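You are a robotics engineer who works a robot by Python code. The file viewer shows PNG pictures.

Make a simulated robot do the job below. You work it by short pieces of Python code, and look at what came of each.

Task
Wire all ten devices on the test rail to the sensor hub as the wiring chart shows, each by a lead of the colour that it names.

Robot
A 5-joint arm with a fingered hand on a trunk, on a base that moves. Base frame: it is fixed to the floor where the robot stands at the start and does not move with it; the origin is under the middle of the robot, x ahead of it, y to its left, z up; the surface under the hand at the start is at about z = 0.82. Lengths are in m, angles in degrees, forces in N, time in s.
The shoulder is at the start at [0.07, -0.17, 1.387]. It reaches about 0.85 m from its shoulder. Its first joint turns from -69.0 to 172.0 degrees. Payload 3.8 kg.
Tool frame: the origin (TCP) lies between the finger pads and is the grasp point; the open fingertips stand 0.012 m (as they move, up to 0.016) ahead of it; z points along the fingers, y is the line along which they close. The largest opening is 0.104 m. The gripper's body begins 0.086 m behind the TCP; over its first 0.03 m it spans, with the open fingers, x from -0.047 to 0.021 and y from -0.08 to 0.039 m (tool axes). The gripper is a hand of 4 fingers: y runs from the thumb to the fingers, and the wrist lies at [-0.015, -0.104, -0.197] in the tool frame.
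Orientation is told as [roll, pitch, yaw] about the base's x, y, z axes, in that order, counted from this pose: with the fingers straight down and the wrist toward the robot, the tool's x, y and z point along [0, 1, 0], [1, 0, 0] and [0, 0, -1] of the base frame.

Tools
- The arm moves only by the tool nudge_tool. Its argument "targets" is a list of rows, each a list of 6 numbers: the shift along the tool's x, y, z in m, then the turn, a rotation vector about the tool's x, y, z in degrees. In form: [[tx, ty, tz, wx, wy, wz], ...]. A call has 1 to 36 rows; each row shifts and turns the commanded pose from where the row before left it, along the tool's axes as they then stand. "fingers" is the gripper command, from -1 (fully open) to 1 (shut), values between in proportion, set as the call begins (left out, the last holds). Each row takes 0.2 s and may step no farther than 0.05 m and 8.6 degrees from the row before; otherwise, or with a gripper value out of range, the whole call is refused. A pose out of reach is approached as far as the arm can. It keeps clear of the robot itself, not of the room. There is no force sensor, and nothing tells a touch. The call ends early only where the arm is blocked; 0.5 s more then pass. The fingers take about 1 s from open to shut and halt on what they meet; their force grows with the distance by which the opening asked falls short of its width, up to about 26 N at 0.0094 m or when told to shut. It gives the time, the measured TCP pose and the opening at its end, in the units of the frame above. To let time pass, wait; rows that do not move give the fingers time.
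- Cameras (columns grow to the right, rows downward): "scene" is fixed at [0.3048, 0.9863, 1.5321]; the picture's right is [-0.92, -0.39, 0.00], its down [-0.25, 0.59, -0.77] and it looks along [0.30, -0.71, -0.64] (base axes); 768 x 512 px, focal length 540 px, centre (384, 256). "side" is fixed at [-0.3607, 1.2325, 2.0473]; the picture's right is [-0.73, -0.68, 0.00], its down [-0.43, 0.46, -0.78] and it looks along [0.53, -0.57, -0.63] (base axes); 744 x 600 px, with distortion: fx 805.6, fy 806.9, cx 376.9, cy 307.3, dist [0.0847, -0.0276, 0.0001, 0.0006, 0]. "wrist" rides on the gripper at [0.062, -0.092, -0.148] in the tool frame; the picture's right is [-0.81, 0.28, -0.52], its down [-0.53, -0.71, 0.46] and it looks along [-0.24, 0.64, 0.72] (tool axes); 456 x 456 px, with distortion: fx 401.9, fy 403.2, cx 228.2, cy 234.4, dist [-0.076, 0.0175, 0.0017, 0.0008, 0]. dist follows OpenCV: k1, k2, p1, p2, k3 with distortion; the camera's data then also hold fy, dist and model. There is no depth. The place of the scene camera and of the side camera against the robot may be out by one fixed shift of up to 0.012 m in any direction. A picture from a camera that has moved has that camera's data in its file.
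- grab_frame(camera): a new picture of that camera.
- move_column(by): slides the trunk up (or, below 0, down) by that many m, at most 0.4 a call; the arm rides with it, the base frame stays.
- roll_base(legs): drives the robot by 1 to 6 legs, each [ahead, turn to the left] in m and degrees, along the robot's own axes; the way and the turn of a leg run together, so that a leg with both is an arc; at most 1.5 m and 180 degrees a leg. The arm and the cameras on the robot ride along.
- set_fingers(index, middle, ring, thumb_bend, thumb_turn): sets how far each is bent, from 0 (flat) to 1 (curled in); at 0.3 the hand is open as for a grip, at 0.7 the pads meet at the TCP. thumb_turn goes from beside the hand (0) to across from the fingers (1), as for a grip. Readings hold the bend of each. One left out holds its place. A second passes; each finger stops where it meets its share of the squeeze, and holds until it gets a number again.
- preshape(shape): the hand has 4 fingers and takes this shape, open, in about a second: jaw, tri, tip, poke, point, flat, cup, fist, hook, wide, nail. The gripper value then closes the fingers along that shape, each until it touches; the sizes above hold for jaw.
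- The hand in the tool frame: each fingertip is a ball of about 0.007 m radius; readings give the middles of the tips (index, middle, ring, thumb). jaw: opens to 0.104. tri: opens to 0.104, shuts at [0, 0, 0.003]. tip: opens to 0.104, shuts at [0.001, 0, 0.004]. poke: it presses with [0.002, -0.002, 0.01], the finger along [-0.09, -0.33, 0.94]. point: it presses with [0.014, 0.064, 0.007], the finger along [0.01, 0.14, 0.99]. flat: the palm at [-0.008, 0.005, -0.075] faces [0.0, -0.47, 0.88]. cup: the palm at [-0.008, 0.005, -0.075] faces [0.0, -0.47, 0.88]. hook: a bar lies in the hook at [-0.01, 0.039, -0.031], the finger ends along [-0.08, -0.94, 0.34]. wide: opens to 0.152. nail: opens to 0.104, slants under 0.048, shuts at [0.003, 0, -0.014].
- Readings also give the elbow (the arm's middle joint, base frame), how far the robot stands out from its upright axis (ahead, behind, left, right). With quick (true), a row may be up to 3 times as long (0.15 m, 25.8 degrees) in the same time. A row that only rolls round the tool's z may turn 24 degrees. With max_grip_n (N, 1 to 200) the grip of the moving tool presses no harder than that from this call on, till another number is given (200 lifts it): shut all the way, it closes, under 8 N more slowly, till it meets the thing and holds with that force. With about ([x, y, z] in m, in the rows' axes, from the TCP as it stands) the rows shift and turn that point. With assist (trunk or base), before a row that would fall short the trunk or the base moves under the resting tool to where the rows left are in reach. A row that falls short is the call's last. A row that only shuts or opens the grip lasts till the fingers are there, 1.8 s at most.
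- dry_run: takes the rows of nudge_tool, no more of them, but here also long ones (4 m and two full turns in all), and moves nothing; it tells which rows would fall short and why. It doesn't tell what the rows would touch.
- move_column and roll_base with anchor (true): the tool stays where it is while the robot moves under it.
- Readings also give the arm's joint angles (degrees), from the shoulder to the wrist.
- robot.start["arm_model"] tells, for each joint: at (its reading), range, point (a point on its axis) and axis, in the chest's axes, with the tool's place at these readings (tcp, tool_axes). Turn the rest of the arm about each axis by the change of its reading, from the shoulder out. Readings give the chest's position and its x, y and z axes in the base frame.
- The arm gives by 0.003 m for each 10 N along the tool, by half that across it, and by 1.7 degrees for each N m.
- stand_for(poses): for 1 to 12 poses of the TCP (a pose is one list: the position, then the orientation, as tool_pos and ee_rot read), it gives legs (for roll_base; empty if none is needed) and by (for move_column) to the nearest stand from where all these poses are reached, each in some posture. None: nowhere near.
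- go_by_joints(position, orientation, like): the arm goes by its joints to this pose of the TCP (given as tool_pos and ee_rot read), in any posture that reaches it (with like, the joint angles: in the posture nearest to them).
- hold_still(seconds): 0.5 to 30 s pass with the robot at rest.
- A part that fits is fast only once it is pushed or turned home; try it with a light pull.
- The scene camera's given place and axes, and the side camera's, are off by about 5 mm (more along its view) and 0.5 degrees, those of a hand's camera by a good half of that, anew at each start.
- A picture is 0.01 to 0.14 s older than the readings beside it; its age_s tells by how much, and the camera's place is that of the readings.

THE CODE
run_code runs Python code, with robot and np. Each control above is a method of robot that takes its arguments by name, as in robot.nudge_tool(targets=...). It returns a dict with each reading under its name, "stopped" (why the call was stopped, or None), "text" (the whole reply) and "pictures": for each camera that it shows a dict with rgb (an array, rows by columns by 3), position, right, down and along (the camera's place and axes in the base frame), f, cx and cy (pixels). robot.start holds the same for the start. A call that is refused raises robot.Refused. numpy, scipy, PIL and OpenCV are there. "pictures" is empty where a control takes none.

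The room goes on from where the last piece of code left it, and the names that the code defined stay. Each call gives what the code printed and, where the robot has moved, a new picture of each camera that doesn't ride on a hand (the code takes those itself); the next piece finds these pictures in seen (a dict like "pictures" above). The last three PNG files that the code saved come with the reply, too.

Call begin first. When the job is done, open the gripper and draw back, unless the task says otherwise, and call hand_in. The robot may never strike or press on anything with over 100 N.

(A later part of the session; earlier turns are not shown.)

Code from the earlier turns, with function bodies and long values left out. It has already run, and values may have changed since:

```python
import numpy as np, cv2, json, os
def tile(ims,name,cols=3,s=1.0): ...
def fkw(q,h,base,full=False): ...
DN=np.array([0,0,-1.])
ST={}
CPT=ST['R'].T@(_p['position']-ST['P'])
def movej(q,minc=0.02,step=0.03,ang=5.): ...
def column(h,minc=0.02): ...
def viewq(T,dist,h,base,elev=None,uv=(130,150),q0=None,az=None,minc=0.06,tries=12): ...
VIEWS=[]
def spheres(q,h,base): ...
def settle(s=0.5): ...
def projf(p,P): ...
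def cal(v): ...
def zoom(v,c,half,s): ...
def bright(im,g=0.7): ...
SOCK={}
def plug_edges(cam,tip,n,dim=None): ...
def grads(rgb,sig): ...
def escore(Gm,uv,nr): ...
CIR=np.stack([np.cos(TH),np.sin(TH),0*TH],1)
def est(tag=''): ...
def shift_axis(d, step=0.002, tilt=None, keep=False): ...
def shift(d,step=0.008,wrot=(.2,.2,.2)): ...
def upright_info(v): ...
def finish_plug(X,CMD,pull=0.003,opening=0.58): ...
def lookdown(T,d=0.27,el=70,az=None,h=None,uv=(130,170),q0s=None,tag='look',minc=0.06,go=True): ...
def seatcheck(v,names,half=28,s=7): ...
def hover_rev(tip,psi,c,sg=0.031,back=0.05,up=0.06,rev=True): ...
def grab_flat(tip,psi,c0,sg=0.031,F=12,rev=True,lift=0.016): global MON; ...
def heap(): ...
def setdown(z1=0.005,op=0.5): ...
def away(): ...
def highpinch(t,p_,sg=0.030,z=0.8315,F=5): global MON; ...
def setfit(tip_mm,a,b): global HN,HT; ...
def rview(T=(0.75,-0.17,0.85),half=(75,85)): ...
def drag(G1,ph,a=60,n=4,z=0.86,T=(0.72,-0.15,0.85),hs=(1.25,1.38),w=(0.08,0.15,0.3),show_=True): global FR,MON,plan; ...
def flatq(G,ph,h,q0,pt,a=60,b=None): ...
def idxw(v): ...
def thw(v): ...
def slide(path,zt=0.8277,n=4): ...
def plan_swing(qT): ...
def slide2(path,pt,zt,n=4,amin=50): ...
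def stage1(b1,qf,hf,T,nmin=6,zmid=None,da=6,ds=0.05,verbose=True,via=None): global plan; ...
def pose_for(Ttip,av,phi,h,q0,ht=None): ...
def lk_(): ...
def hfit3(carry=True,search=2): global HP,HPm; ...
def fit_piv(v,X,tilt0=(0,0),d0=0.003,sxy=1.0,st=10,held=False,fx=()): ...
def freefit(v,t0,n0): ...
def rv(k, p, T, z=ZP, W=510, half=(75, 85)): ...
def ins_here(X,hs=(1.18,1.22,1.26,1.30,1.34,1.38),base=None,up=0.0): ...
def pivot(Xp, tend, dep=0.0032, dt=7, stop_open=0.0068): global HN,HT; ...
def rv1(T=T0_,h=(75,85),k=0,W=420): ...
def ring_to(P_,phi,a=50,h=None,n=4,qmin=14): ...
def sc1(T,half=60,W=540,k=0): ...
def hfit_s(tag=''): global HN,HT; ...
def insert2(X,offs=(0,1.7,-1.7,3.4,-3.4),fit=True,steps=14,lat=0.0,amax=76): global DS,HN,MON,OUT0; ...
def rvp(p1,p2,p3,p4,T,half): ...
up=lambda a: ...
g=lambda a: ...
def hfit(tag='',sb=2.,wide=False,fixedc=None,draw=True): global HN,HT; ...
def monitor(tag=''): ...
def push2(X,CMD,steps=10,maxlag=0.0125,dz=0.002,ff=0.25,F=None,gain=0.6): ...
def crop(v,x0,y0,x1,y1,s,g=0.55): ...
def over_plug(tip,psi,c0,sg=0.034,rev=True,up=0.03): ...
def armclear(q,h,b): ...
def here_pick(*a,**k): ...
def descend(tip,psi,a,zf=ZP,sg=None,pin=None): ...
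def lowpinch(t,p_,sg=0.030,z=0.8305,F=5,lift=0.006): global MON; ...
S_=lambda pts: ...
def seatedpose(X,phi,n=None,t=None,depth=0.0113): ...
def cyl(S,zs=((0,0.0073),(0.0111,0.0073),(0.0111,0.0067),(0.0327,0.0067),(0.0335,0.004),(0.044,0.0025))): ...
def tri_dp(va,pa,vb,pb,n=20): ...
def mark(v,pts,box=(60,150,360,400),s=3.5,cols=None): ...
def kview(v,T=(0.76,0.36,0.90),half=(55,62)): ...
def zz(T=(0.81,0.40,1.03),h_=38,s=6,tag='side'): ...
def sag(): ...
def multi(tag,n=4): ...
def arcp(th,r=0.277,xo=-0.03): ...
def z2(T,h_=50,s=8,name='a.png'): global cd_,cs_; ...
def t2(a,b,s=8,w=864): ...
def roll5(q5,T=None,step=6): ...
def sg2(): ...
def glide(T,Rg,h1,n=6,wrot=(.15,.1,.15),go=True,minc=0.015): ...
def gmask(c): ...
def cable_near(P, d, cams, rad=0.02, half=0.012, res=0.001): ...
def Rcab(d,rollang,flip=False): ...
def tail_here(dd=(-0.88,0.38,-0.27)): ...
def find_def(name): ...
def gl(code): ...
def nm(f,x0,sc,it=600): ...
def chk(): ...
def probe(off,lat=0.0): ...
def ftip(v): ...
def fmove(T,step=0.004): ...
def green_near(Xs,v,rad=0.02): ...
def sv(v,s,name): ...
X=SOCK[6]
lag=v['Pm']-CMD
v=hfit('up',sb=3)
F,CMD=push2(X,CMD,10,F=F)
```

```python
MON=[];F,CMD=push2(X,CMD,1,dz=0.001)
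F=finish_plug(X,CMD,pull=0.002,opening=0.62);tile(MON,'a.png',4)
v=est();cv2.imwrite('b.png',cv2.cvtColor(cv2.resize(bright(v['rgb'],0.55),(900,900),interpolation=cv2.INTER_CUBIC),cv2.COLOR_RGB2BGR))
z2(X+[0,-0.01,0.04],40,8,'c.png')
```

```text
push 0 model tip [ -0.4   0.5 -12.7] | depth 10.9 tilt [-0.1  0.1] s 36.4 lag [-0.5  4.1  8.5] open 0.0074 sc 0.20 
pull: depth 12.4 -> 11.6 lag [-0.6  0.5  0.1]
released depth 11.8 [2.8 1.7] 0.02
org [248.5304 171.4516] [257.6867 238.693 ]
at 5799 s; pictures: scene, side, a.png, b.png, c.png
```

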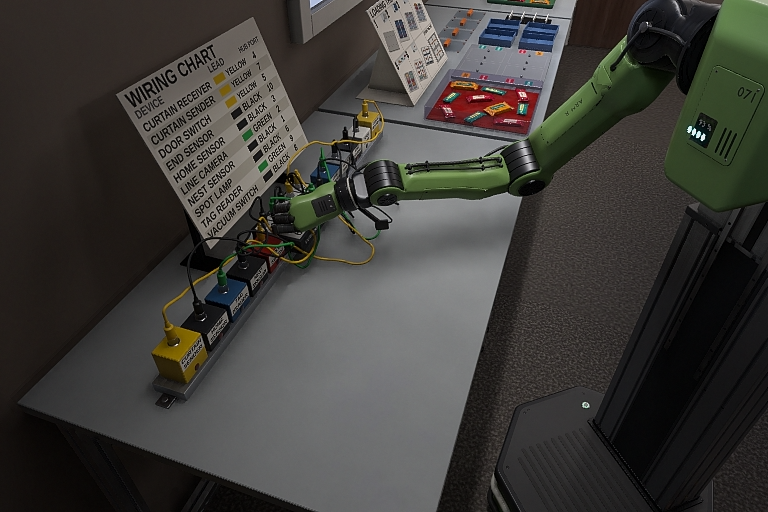

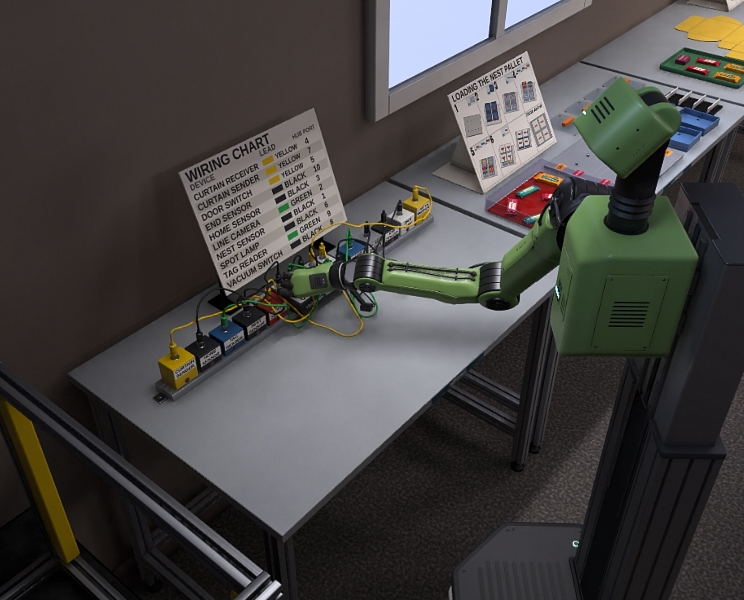

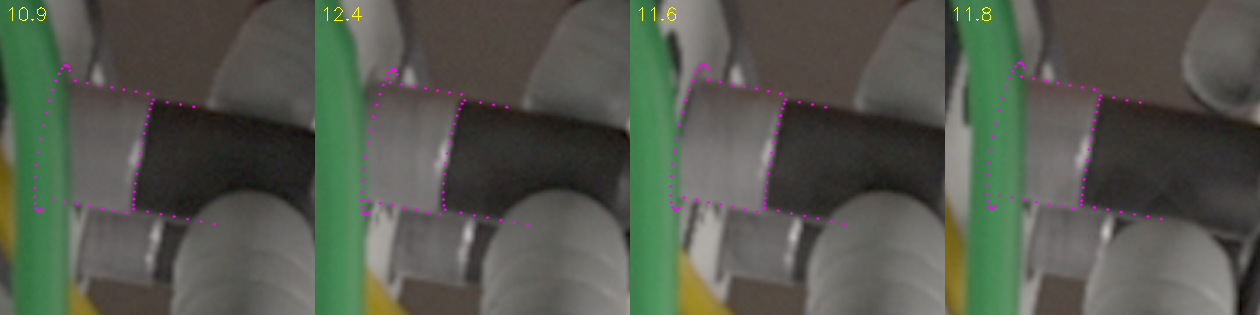

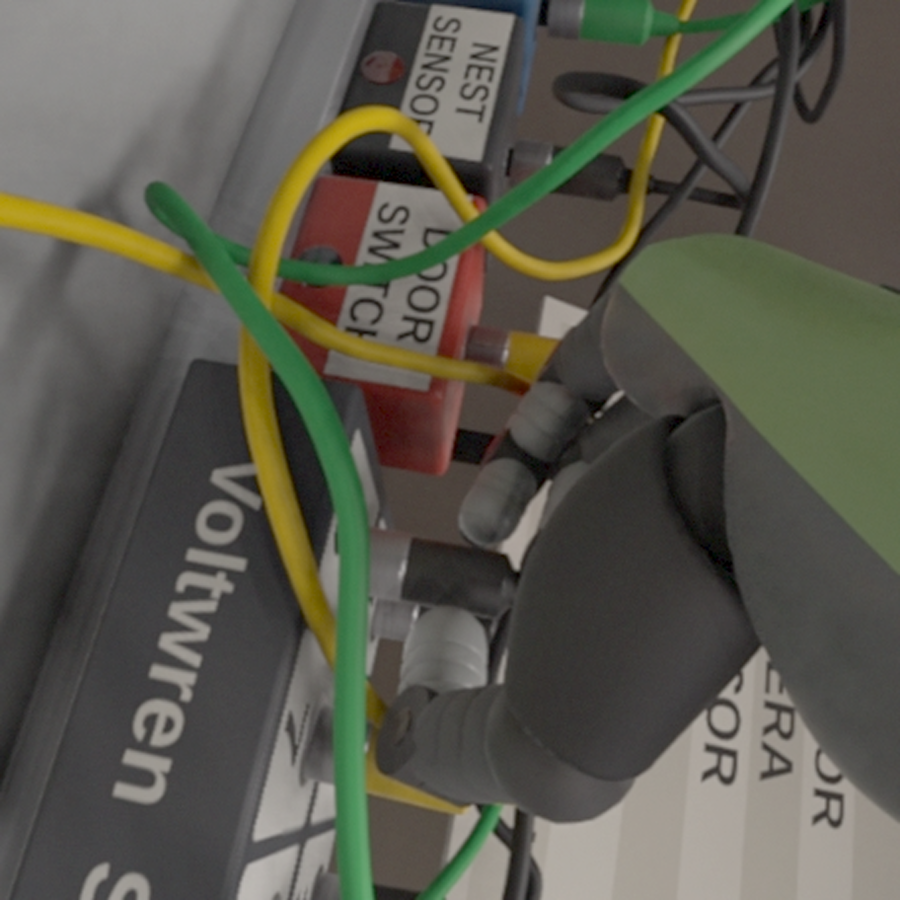

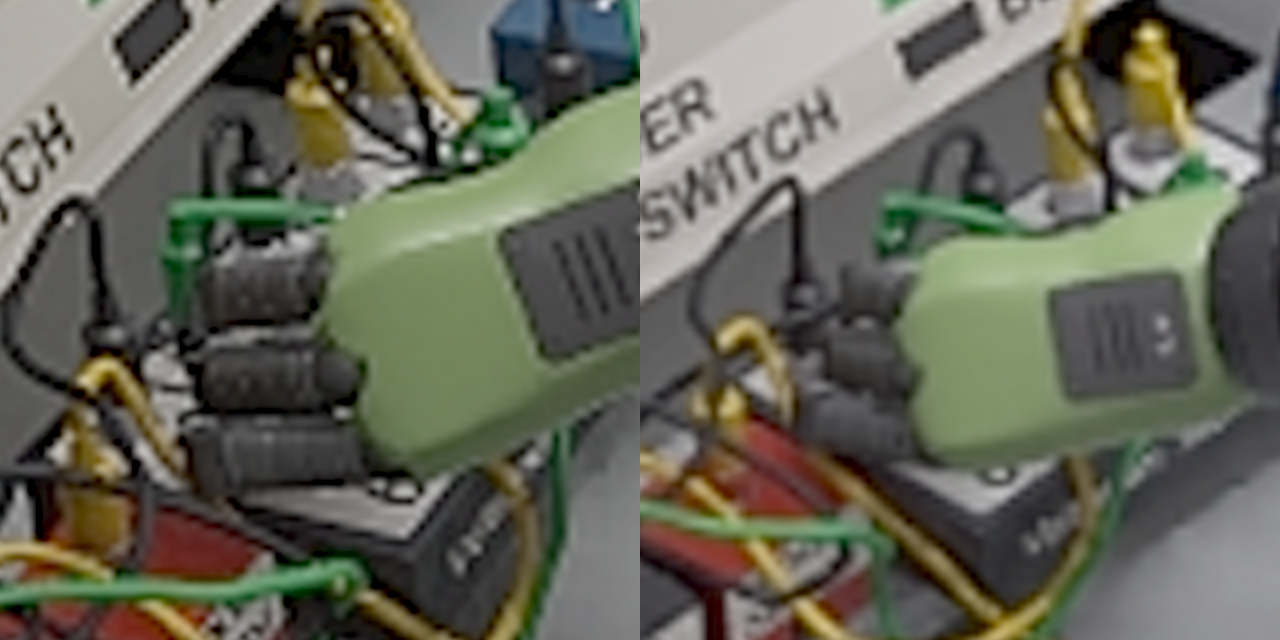

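```python
ims=[]
for d in ([-0.008,0.004,0.005],[-0.014,0.006,0.006],[-0.02,0.008,0.012]):
    r=shift(d,0.004);settle();v=est();ims.append(cv2.resize(bright(v['rgb'],0.55),(640,640),interpolation=cv2.INTER_CUBIC));print(r['stopped'])
tile(ims,'a.png',3,0.8);z2(X+[-0.02,-0.02,0.04],45,7,'c.png')
```

```text
None
None
None
org [254.8987 166.0078] [261.6434 235.3582]
at 5804 s; pictures: scene, side, a.png, c.png
```

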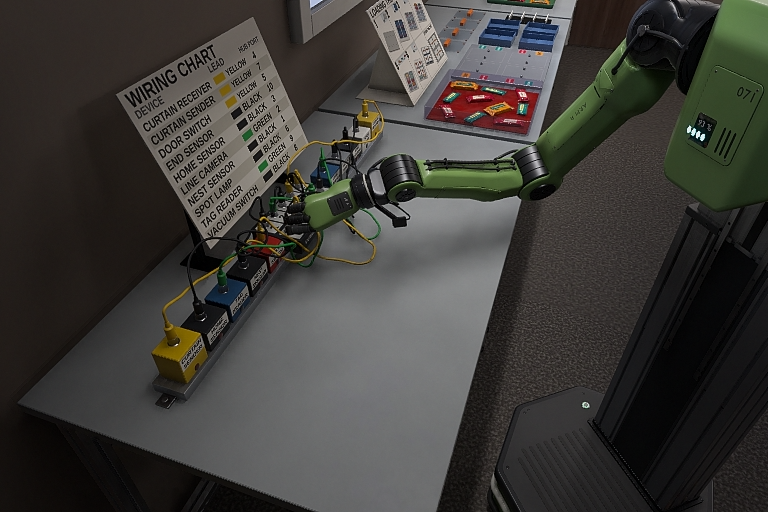

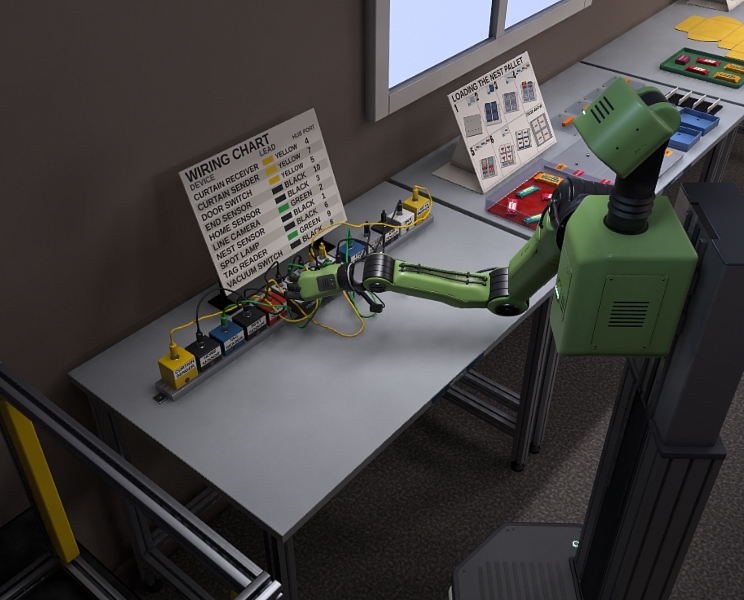

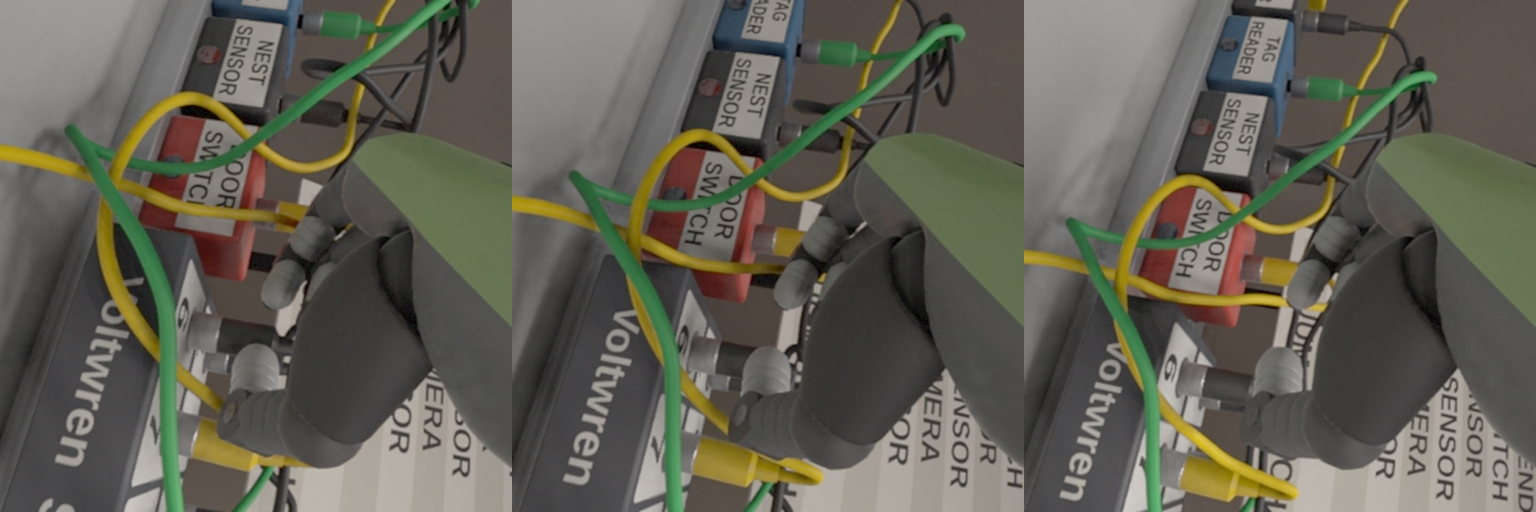

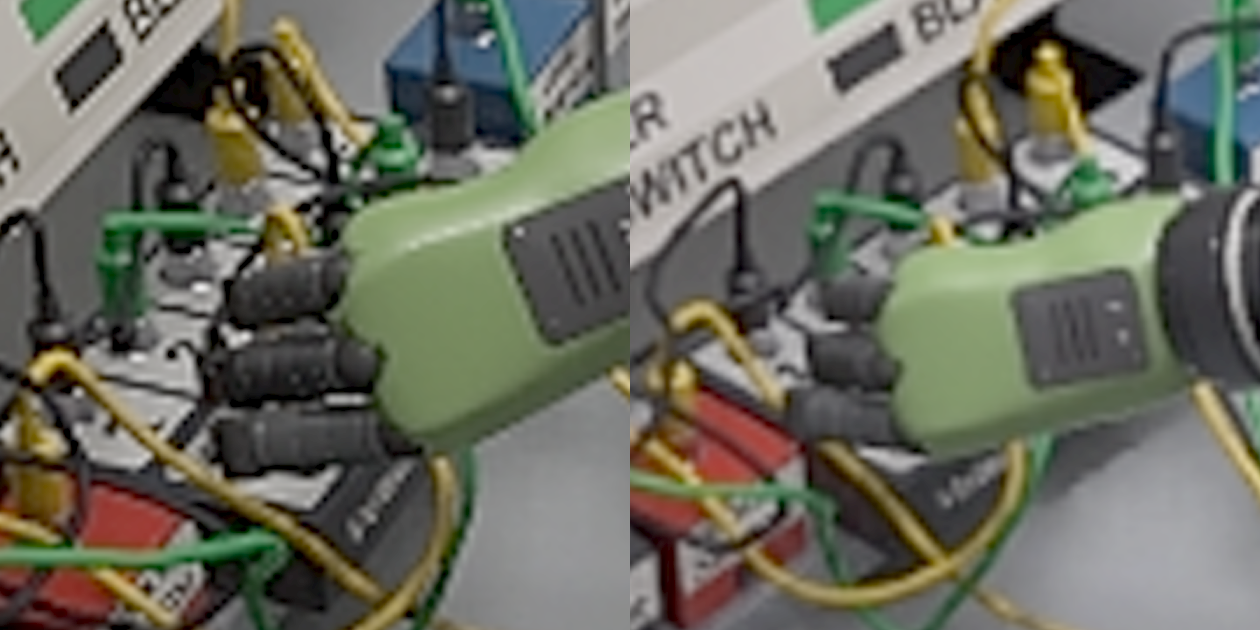

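```python
ims=[]
for d in ([-0.025,0.008,0.008],[-0.03,0.005,0.015]):
    r=shift(d,0.008);settle();v=est();ims.append(cv2.resize(bright(v['rgb'],0.55),(800,800),interpolation=cv2.INTER_CUBIC));print(r['stopped'])
tile(ims,'a.png',2,0.9);z2(X+[-0.02,-0.03,0.04],50,7,'c.png')
```

```text
None
None
org [252.4149 158.3229] [259.7792 228.5114]
at 5808 s; pictures: scene, side, a.png, c.png
```

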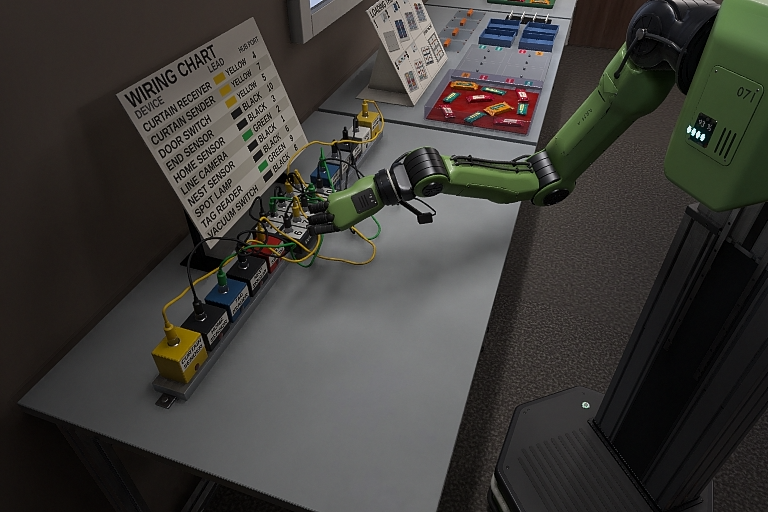

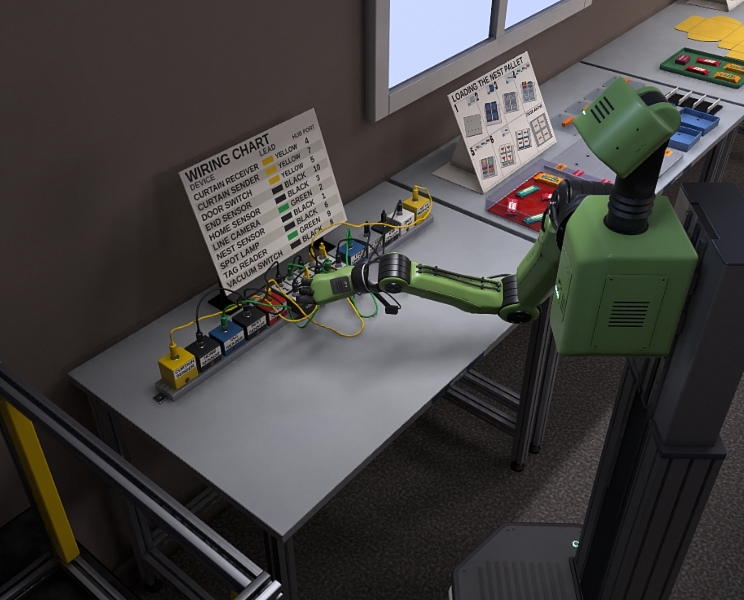

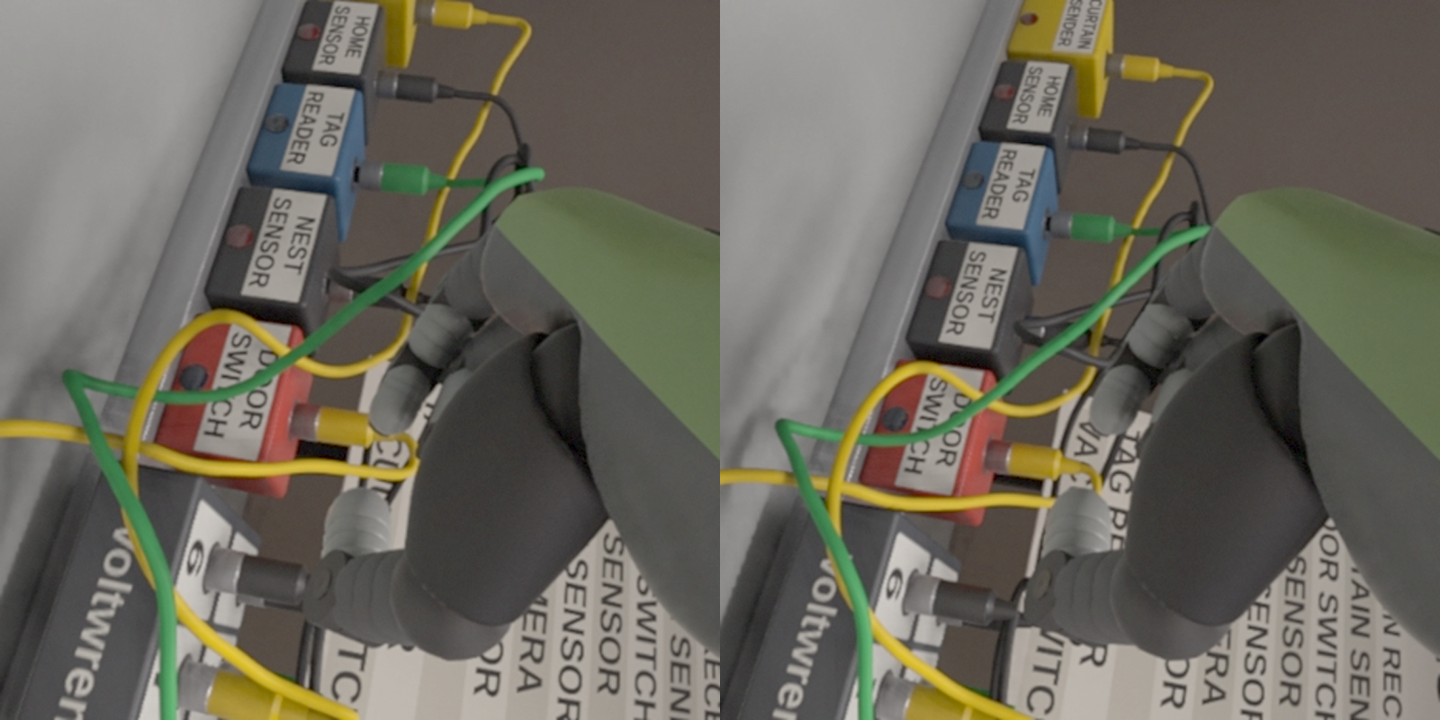

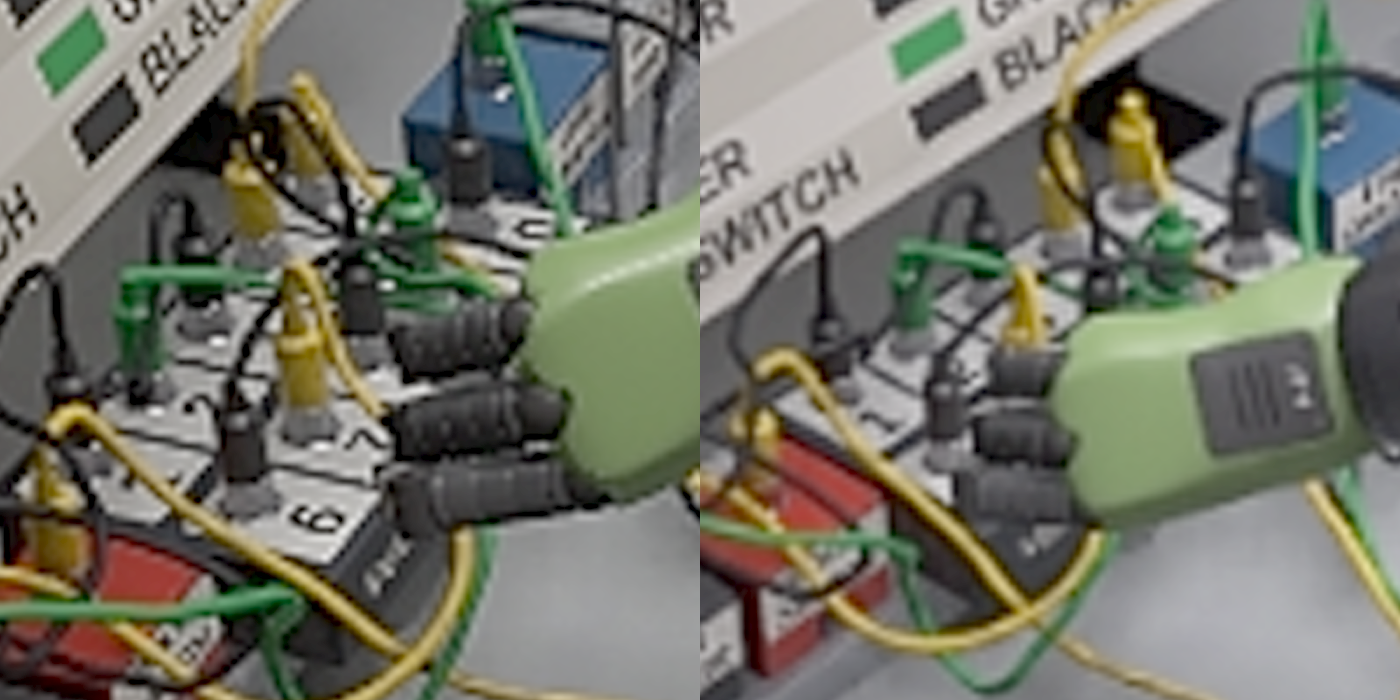

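```python
print(list(SOCK.keys()))
tile(seatcheck(v,['sender','home','tag','nest','door',6],half=22,s=10),'a.png',3)
```

```text
[1, 2, 3, 4, 5, 6, 7, 8, 9, 10, 'sender', 'home', 'tag', 'nest', 'door', 'camera', 'vacuum', 'end', 'lamp', 'receiver']
at 5808 s; pictures: a.png
```

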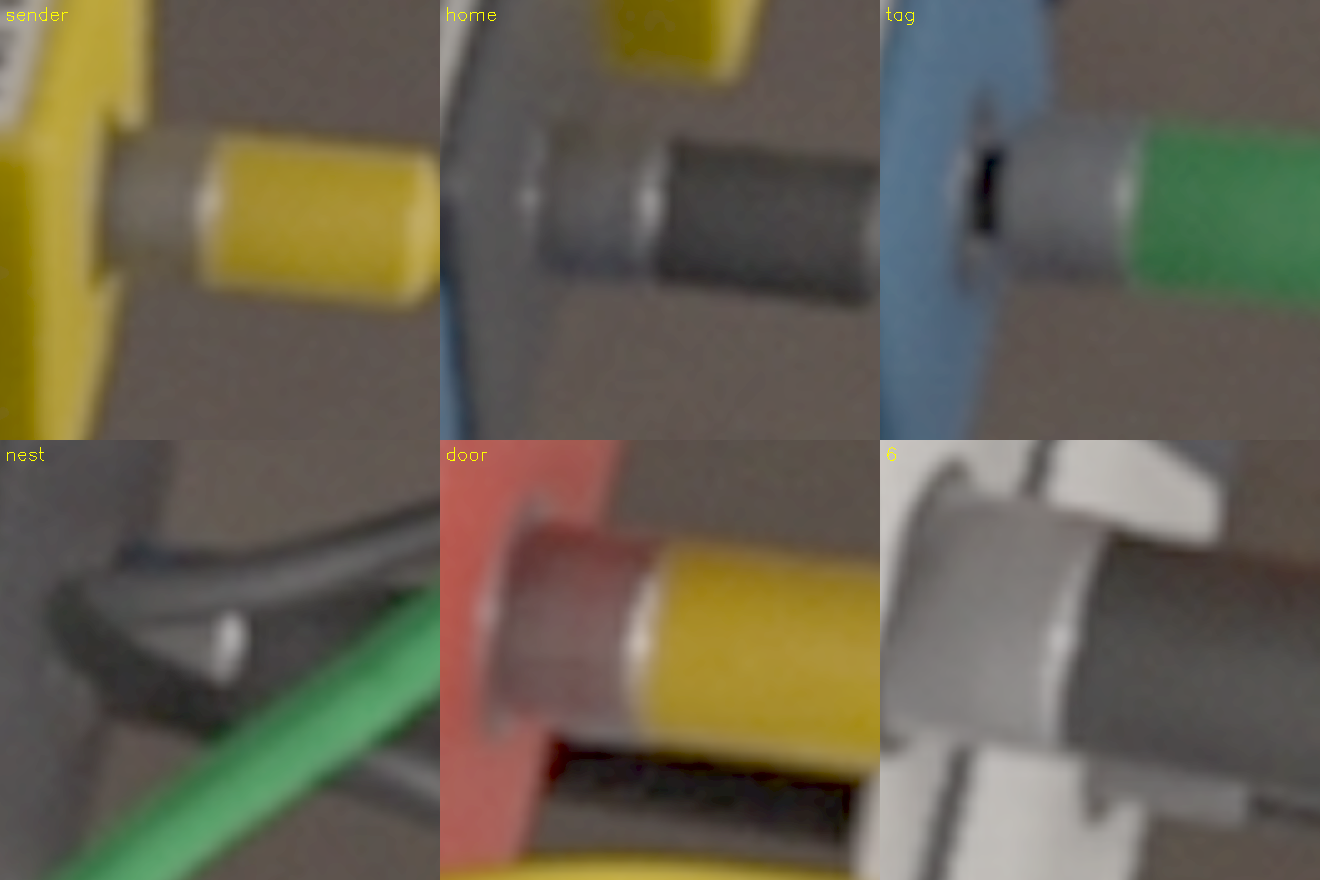

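```python
away()
ims=[];VS={}
def lk(T,d,el,uv=(110,230),az=None):
    return lookdown(np.array(T),d,el,az=az,uv=uv,q0s=[ST['q'],[10,30,90,-45,-35],[-20,50,105,-40,-5],[-30,60,115,-40,0]],minc=0.06,go=False)
for T in [(0.83,0.19,0.885),(0.84,0.02,0.89),(0.85,-0.16,0.89)]:
    for el in (12,25): print(T,el,end=' ');lk(T,0.24,el)
```

```text
(0.83, 0.19, 0.885) 12 look cost 0.18 [ -8.  43.  90.  -7. -46.] 1.33
(0.83, 0.19, 0.885) 25 look cost 0.08 [  4.  35.  96. -42. -45.] 1.33
(0.84, 0.02, 0.89) 12 look cost 0.34 [-10.  45.  53.  33. -52.] 1.44
(0.84, 0.02, 0.89) 25 look cost 0.15 [-15.  57.  98. -37. -44.] 1.33
(0.85, -0.16, 0.89) 12 look cost 0.47 [ -7.  49.  25.  49. -65.] 1.44
(0.85, -0.16, 0.89) 25 look cost 0.20 [-14.  64.  84. -51. -21.] 1.33
at 5812 s; pictures: scene, side
```

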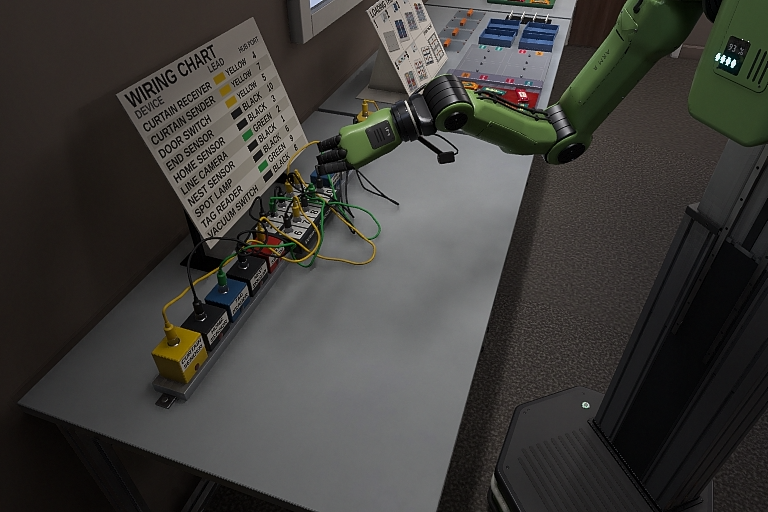

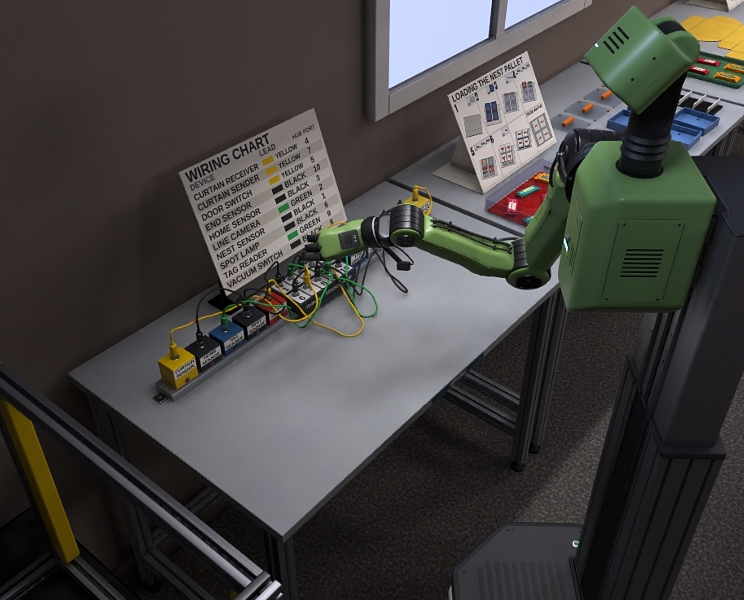

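```python
def cabclear(q,h,b=None):
    b=ST['base'] if b is None else b
    C,rr=spheres(q,h,b)
    # cable zone: z under a roof that rises from 0.84 at x=0.60 to 0.985 at x=0.76
    roof=np.interp(C[:,0]+rr,[0.58,0.66,0.76,1.0],[0.82,0.92,0.975,0.99]);return float((C[:,2]-rr-roof).min())
def insp(T,d,el,uv=(120,230),az=None,hs=(1.33,1.39,1.45),go=True,tag='insp'):
    out=[]
    for hh in hs:
        for q0 in [ST['q'],[10,30,90,-45,-35],[-20,50,105,-40,-5]]:
            q,c=viewq(np.array(T),d,hh,ST['base'],elev=el,az=az,uv=uv,tries=1,q0=q0,minc=0.06);cc=cabclear(q,hh)
            out.append((c+0.0015*np.abs(q-ST['q']).sum()+50*max(0,-cc),q,hh,cc))
    out.sort(key=lambda o:o[0]);c,q,hh,cc=out[0];P,R=fkw(q,hh,ST['base']);print('cost %.2f'%c,np.round(q),hh,'cabclear %.3f'%cc,'cam',np.round(P+R@CPT,3),'tcp',np.round(P,3))
    if not go: return
    hm=max(hh,ST['h']);pc=min(cabclear(ST['q']+(q-ST['q'])*s,hm) for s in np.linspace(0,1,12));assert pc>-0.012 and cc>-0.012,(pc,cc)
    if hh>ST['h']: column(hh)
    r=movej(q,0.03);assert not r['stopped']
    if hh<ST['h']-0.004: column(hh)
    settle();return est(tag)
print(cabclear(ST['q'],ST['h']))
for el in (20,28,35):
    for d in (0.24,0.28): insp((0.83,0.19,0.885),d,el,go=False)
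```

```text
0.1267575393990963
cost 1.21 [ -1.  39.  95. -31. -39.] 1.33 cabclear -0.022 cam [0.621 0.105 0.968] tcp [0.798 0.164 0.962]
cost 0.46 [ -6.  34.  80.  -8. -43.] 1.45 cabclear -0.006 cam [0.599 0.065 0.983] tcp [0.769 0.141 0.975]
cost 0.94 [  7.  35.  95. -49. -36.] 1.33 cabclear -0.017 cam [0.623 0.146 0.998] tcp [0.804 0.167 0.965]
cost 0.05 [  3.  36. 105. -55. -44.] 1.33 cabclear 0.002 cam [0.59  0.132 1.017] tcp [0.769 0.169 0.986]
cost 0.84 [ 12.  30.  83. -48. -34.] 1.39 cabclear -0.015 cam [0.635 0.162 1.023] tcp [0.813 0.166 0.967]
cost 0.06 [  8.  31.  94. -56. -42.] 1.39 cabclear 0.009 cam [0.603 0.153 1.045] tcp [0.781 0.17  0.992]
at 5812 s; pictures: none, as the robot has not moved
```

```python
v1=insp((0.83,0.19,0.885),0.275,28);VS['hub1']=v1
tile(seatcheck(v1,[1,2,3,4,5,6,7,8,9,10],half=22,s=7),'b.png',5)
cv2.imwrite('a.png',cv2.cvtColor(np.rot90(crop(v1,0,0,300,456,3.2),1).copy(),cv2.COLOR_RGB2BGR))
```

```text
cost 0.05 [  3.  37. 104. -54. -36.] 1.33 cabclear 0.000 cam [0.593 0.136 1.014] tcp [0.774 0.164 0.983]
at 5815 s; pictures: scene, side, b.png, a.png
```

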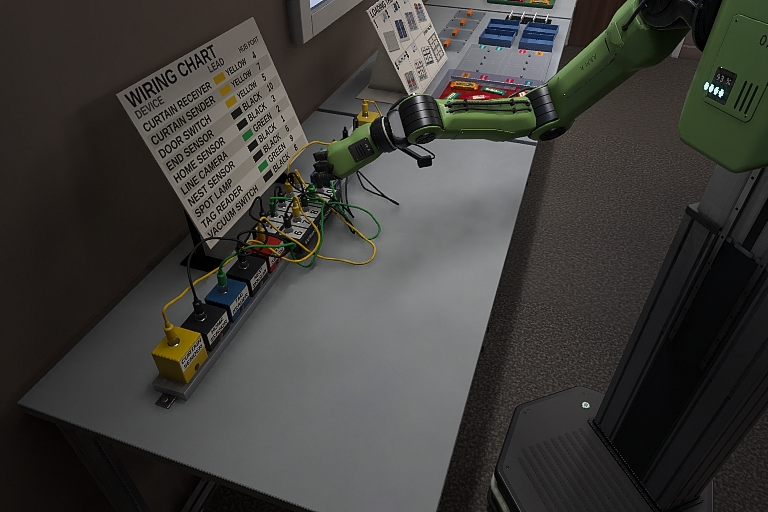

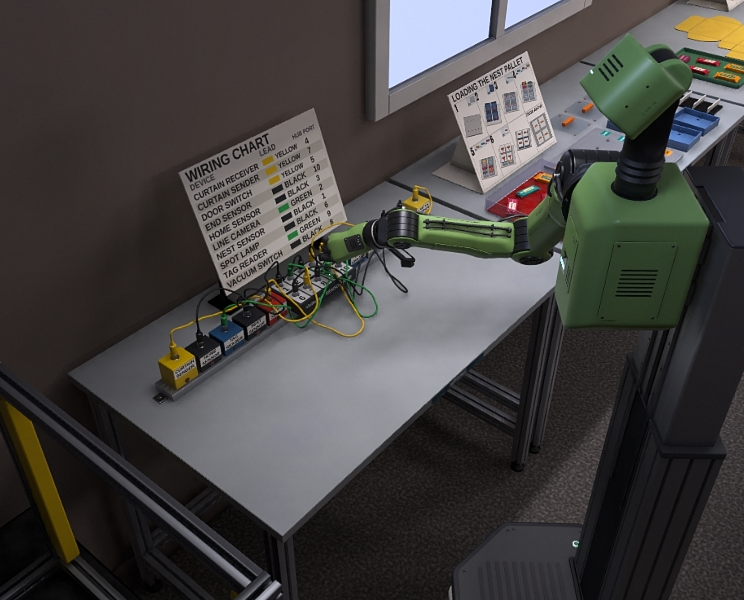

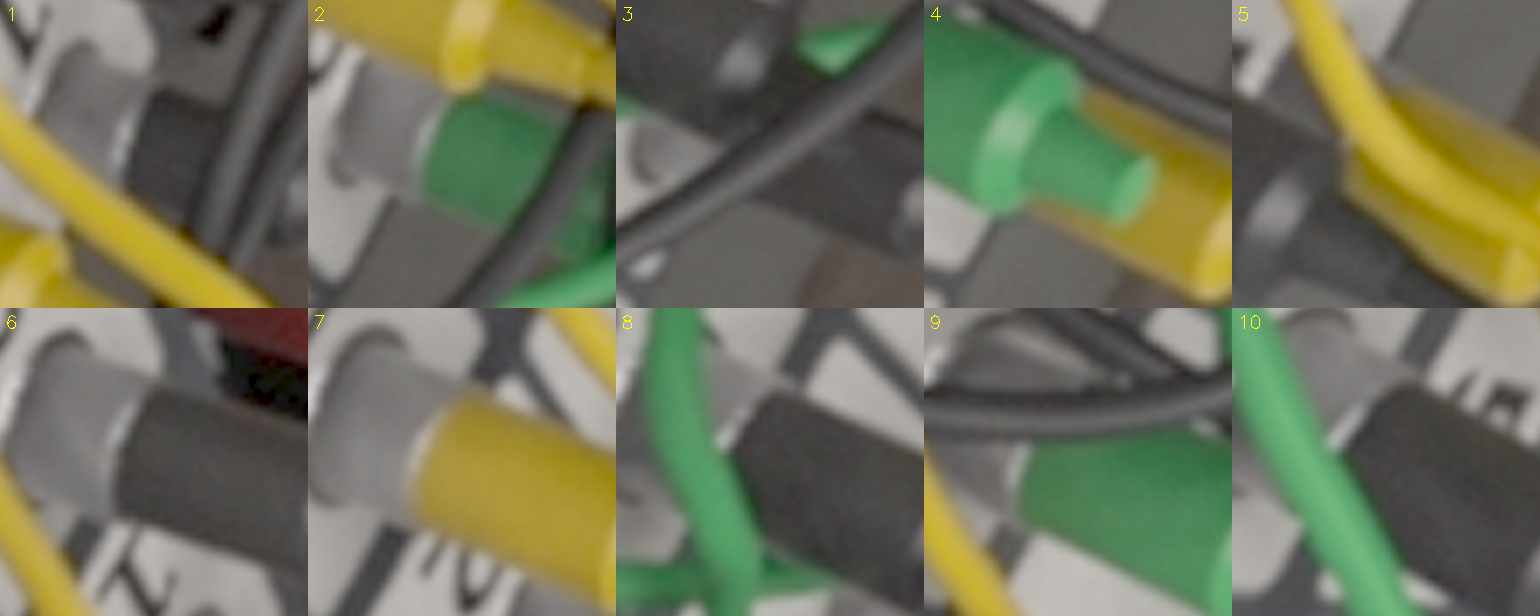

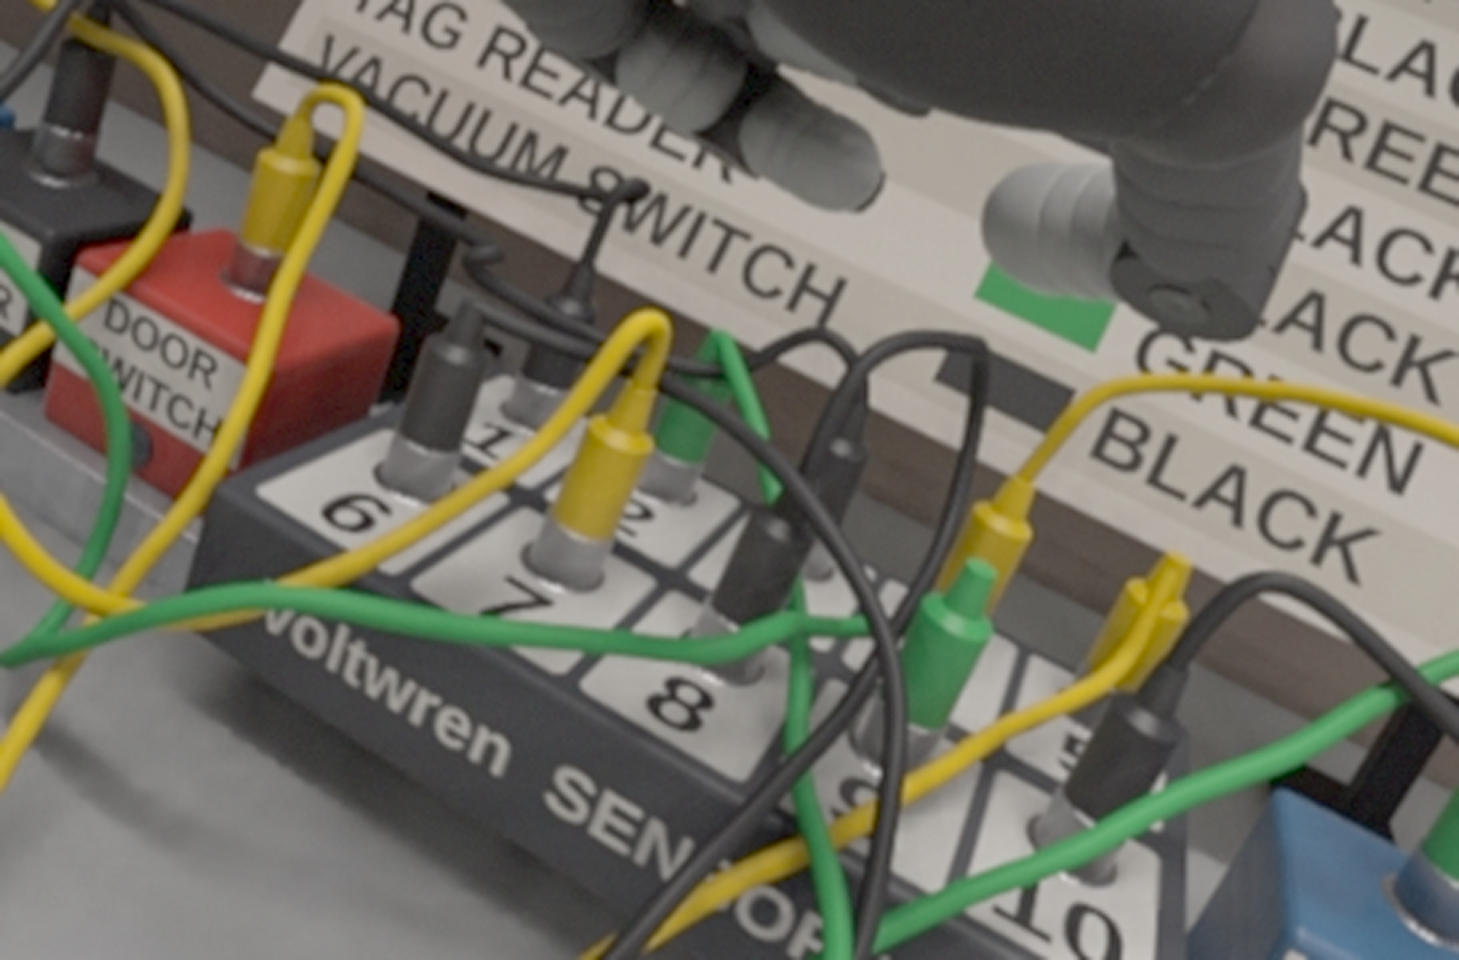

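```python
def seatfit(v,k,s=7,mm=0.021):
    Xs=SOCK[k];Gm=grads(v['rgb'],0.8);d=Xs-v['position'];dist=np.linalg.norm(d);w=np.cross(d,[0,0,1]);w/=np.linalg.norm(w);res=[]
    for dep in np.arange(0.005,0.0161,0.00025):
        best=(-1,0)
        for l in np.arange(-0.002,0.0021,0.0004):
            uv,nr,G=plug_edges(v,Xs+l*w-[0,0,dep],DN);m_=np.isin(G,(1,2,5,6));best=max(best,(escore(Gm,uv[m_],nr[m_]),l))
        res.append((best[0],dep,best[1]))
    sc,dep,l=max(res);half=int(round(0.028*402/dist))
    im,m=zoom(v,projf(v,Xs+[0,0,0.018])[0],half,200/half);im=bright(im,0.5);uv,nr,G=plug_edges(v,Xs+l*w-[0,0,0.012],DN)
    for p_ in m(uv[np.isin(G,(4,5,6))]): cv2.circle(im,(int(p_[0]*16),int(p_[1]*16)),18,(255,0,255),-1,cv2.LINE_AA,4)
    for p_ in m(projf(v,Xs+l*w+0.009*CIR[::2])): cv2.circle(im,(int(p_[0]*16),int(p_[1]*16)),14,(0,255,255),-1,cv2.LINE_AA,4)
    cv2.putText(im,'%s %.1f'%(k,dep*1000),(5,22),0,0.7,(255,255,0),2);print(k,'depth %.1f lat %.1f sc %.2f dist %.2f'%(dep*1000,l*1000,sc,dist));return cv2.resize(im,(400,400))
tile([seatfit(v1,k) for k in [1,2,3,4,5,6,7,8,9,10]],'a.png',5,0.8)
```

```text
1 depth 10.8 lat -0.8 sc 0.19 dist 0.33
2 depth 11.3 lat -0.4 sc 0.18 dist 0.32
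3 depth 13.0 lat -2.0 sc 0.15 dist 0.32
4 depth 12.0 lat 0.8 sc 0.19 dist 0.32
5 depth 10.5 lat 0.0 sc 0.21 dist 0.32
6 depth 10.8 lat -0.8 sc 0.24 dist 0.29
7 depth 10.3 lat 0.4 sc 0.23 dist 0.28
8 depth 10.5 lat 0.4 sc 0.22 dist 0.27
9 depth 11.0 lat -0.4 sc 0.21 dist 0.27
10 depth 10.8 lat 0.0 sc 0.22 dist 0.27
at 5815 s; pictures: a.png
```

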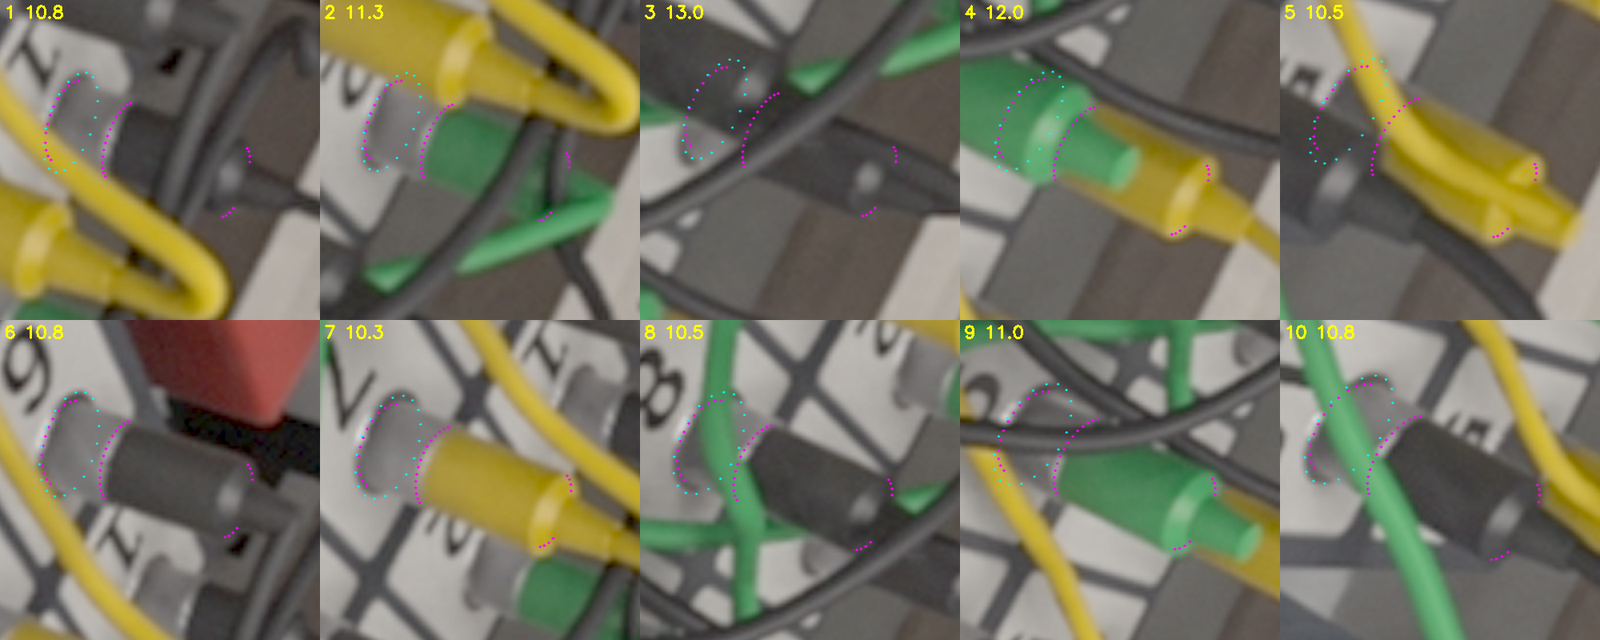

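```python
print(ST['r']['time'], np.round(ST['q']), ST['h'], ST['base'])
for T in [(0.845,0.02,0.89),(0.865,-0.16,0.89)]:
    for el in (15,22,30):
        for d in (0.28,0.32): print(T,el,d,end=' ');insp(T,d,el,go=False)
print({k:SOCK[k] for k in ['camera','vacuum','end','lamp','receiver','tag','nest','home']})
```

```text
5814.9 [  2.  37. 104. -54. -36.] 1.3324 [ 0.0621  0.1314 42.678 ]
(0.845, 0.02, 0.89) 15 0.28 cost 0.50 [-18.  63. 106. -50. -23.] 1.33 cabclear -0.004 cam [0.599 0.003 1.023] tcp [0.781 0.024 0.991]
(0.845, 0.02, 0.89) 15 0.32 cost 0.39 [-19.  65. 115. -63. -15.] 1.33 cabclear 0.025 cam [0.566 0.026 1.046] tcp [0.748 0.028 1.012]
(0.845, 0.02, 0.89) 22 0.28 cost 0.26 [-19.  54.  66.  17. -24.] 1.45 cabclear 0.001 cam [ 0.628 -0.12   0.999] tcp [ 0.791 -0.03   0.984]
(0.845, 0.02, 0.89) 22 0.32 cost 0.20 [-19.  64. 115. -63. -19.] 1.33 cabclear 0.023 cam [0.566 0.024 1.046] tcp [0.748 0.03  1.011]
(0.845, 0.02, 0.89) 30 0.28 cost 0.12 [-11.  59. 105. -61.  -4.] 1.33 cabclear 0.008 cam [0.603 0.048 1.028] tcp [0.782 0.014 0.992]
(0.845, 0.02, 0.89) 30 0.32 cost 0.08 [-18.  56. 107. -52. -34.] 1.39 cabclear 0.025 cam [0.575 0.002 1.061] tcp [0.753 0.028 1.015]
(0.865, -0.16, 0.89) 15 0.28 cost 0.37 [-23.  72.  92. -61.  18.] 1.33 cabclear 0.002 cam [ 0.64  -0.047  1.012] tcp [ 0.801 -0.137  0.988]
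(0.865, -0.16, 0.89) 15 0.32 cost 0.42 [-39.  84. 103. -71.  46.] 1.33 cabclear 0.019 cam [ 0.605 -0.024  1.018] tcp [ 0.761 -0.124  1.   ]
(0.865, -0.16, 0.89) 22 0.28 cost 0.22 [-23.  72.  92. -60.  15.] 1.33 cabclear -0.000 cam [ 0.638 -0.05   1.013] tcp [ 0.802 -0.136  0.989]
(0.865, -0.16, 0.89) 22 0.32 cost 0.21 [-23.  71. 101. -70.   1.] 1.33 cabclear 0.009 cam [ 0.607 -0.031  1.029] tcp [ 0.775 -0.106  1.005]
(0.865, -0.16, 0.89) 30 0.28 cost 0.20 [-16.  57.  71. -28. -17.] 1.45 cabclear 0.002 cam [ 0.635 -0.121  1.044] tcp [ 0.812 -0.146  0.997]
(0.865, -0.16, 0.89) 30 0.32 cost 0.11 [-16.  60.  92. -61. -26.] 1.39 cabclear 0.007 cam [ 0.613 -0.053  1.056] tcp [ 0.787 -0.103  1.012]
{'camera': array([0.8523, 0.0394, 0.885 ]), 'vacuum': array([ 0.8568, -0.0284,  0.885 ]), 'end': array([ 0.8613, -0.0963,  0.885 ]), 'lamp': array([ 0.8658, -0.1641,  0.885 ]), 'receiver': array([ 0.8703, -0.232 ,  0.898 ]), 'tag': array([0.8244, 0.4603, 0.885 ]), 'nest': array([0.8288, 0.3926, 0.885 ]), 'home': array([0.8199, 0.5281, 0.885 ])}
at 5815 s; pictures: none, as the robot has not moved
```

```python
v2=insp((0.845,0.02,0.89),0.32,22);VS['r1']=v2
o=[seatfit(v2,k) for k in ['camera','vacuum','end',10,5]]
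v3=insp((0.865,-0.16,0.89),0.33,18);VS['r2']=v3
o+=[seatfit(v3,k) for k in ['camera','vacuum','end','lamp','receiver']]
tile(o,'a.png',5,0.8)
tile([np.rot90(crop(v2,0,0,300,456,2.2),1).copy(),np.rot90(crop(v3,0,0,300,456,2.2),1).copy()],'b.png',1)
```

```text
cost 0.20 [-19.  64. 115. -63. -19.] 1.33 cabclear 0.023 cam [0.566 0.024 1.046] tcp [0.748 0.03  1.011]
camera depth 12.0 lat 0.0 sc 0.19 dist 0.33
vacuum depth 10.0 lat -0.4 sc 0.24 dist 0.34
end depth 14.8 lat 0.0 sc 0.22 dist 0.36
10 depth 11.5 lat 1.2 sc 0.25 dist 0.32
5 depth 11.0 lat 0.4 sc 0.23 dist 0.37
cost 0.22 [-30.  77. 104. -73.  24.] 1.33 cabclear 0.021 cam [ 0.599 -0.019  1.026] tcp [ 0.76  -0.111  1.007]
camera depth 16.0 lat 2.0 sc 0.04 dist 0.30
vacuum depth 10.0 lat -0.4 sc 0.23 dist 0.29
end depth 16.0 lat 0.4 sc 0.22 dist 0.31
lamp depth 10.3 lat 0.0 sc 0.26 dist 0.33
receiver depth 11.0 lat 0.4 sc 0.22 dist 0.37
at 5820 s; pictures: scene, side, a.png, b.png
```

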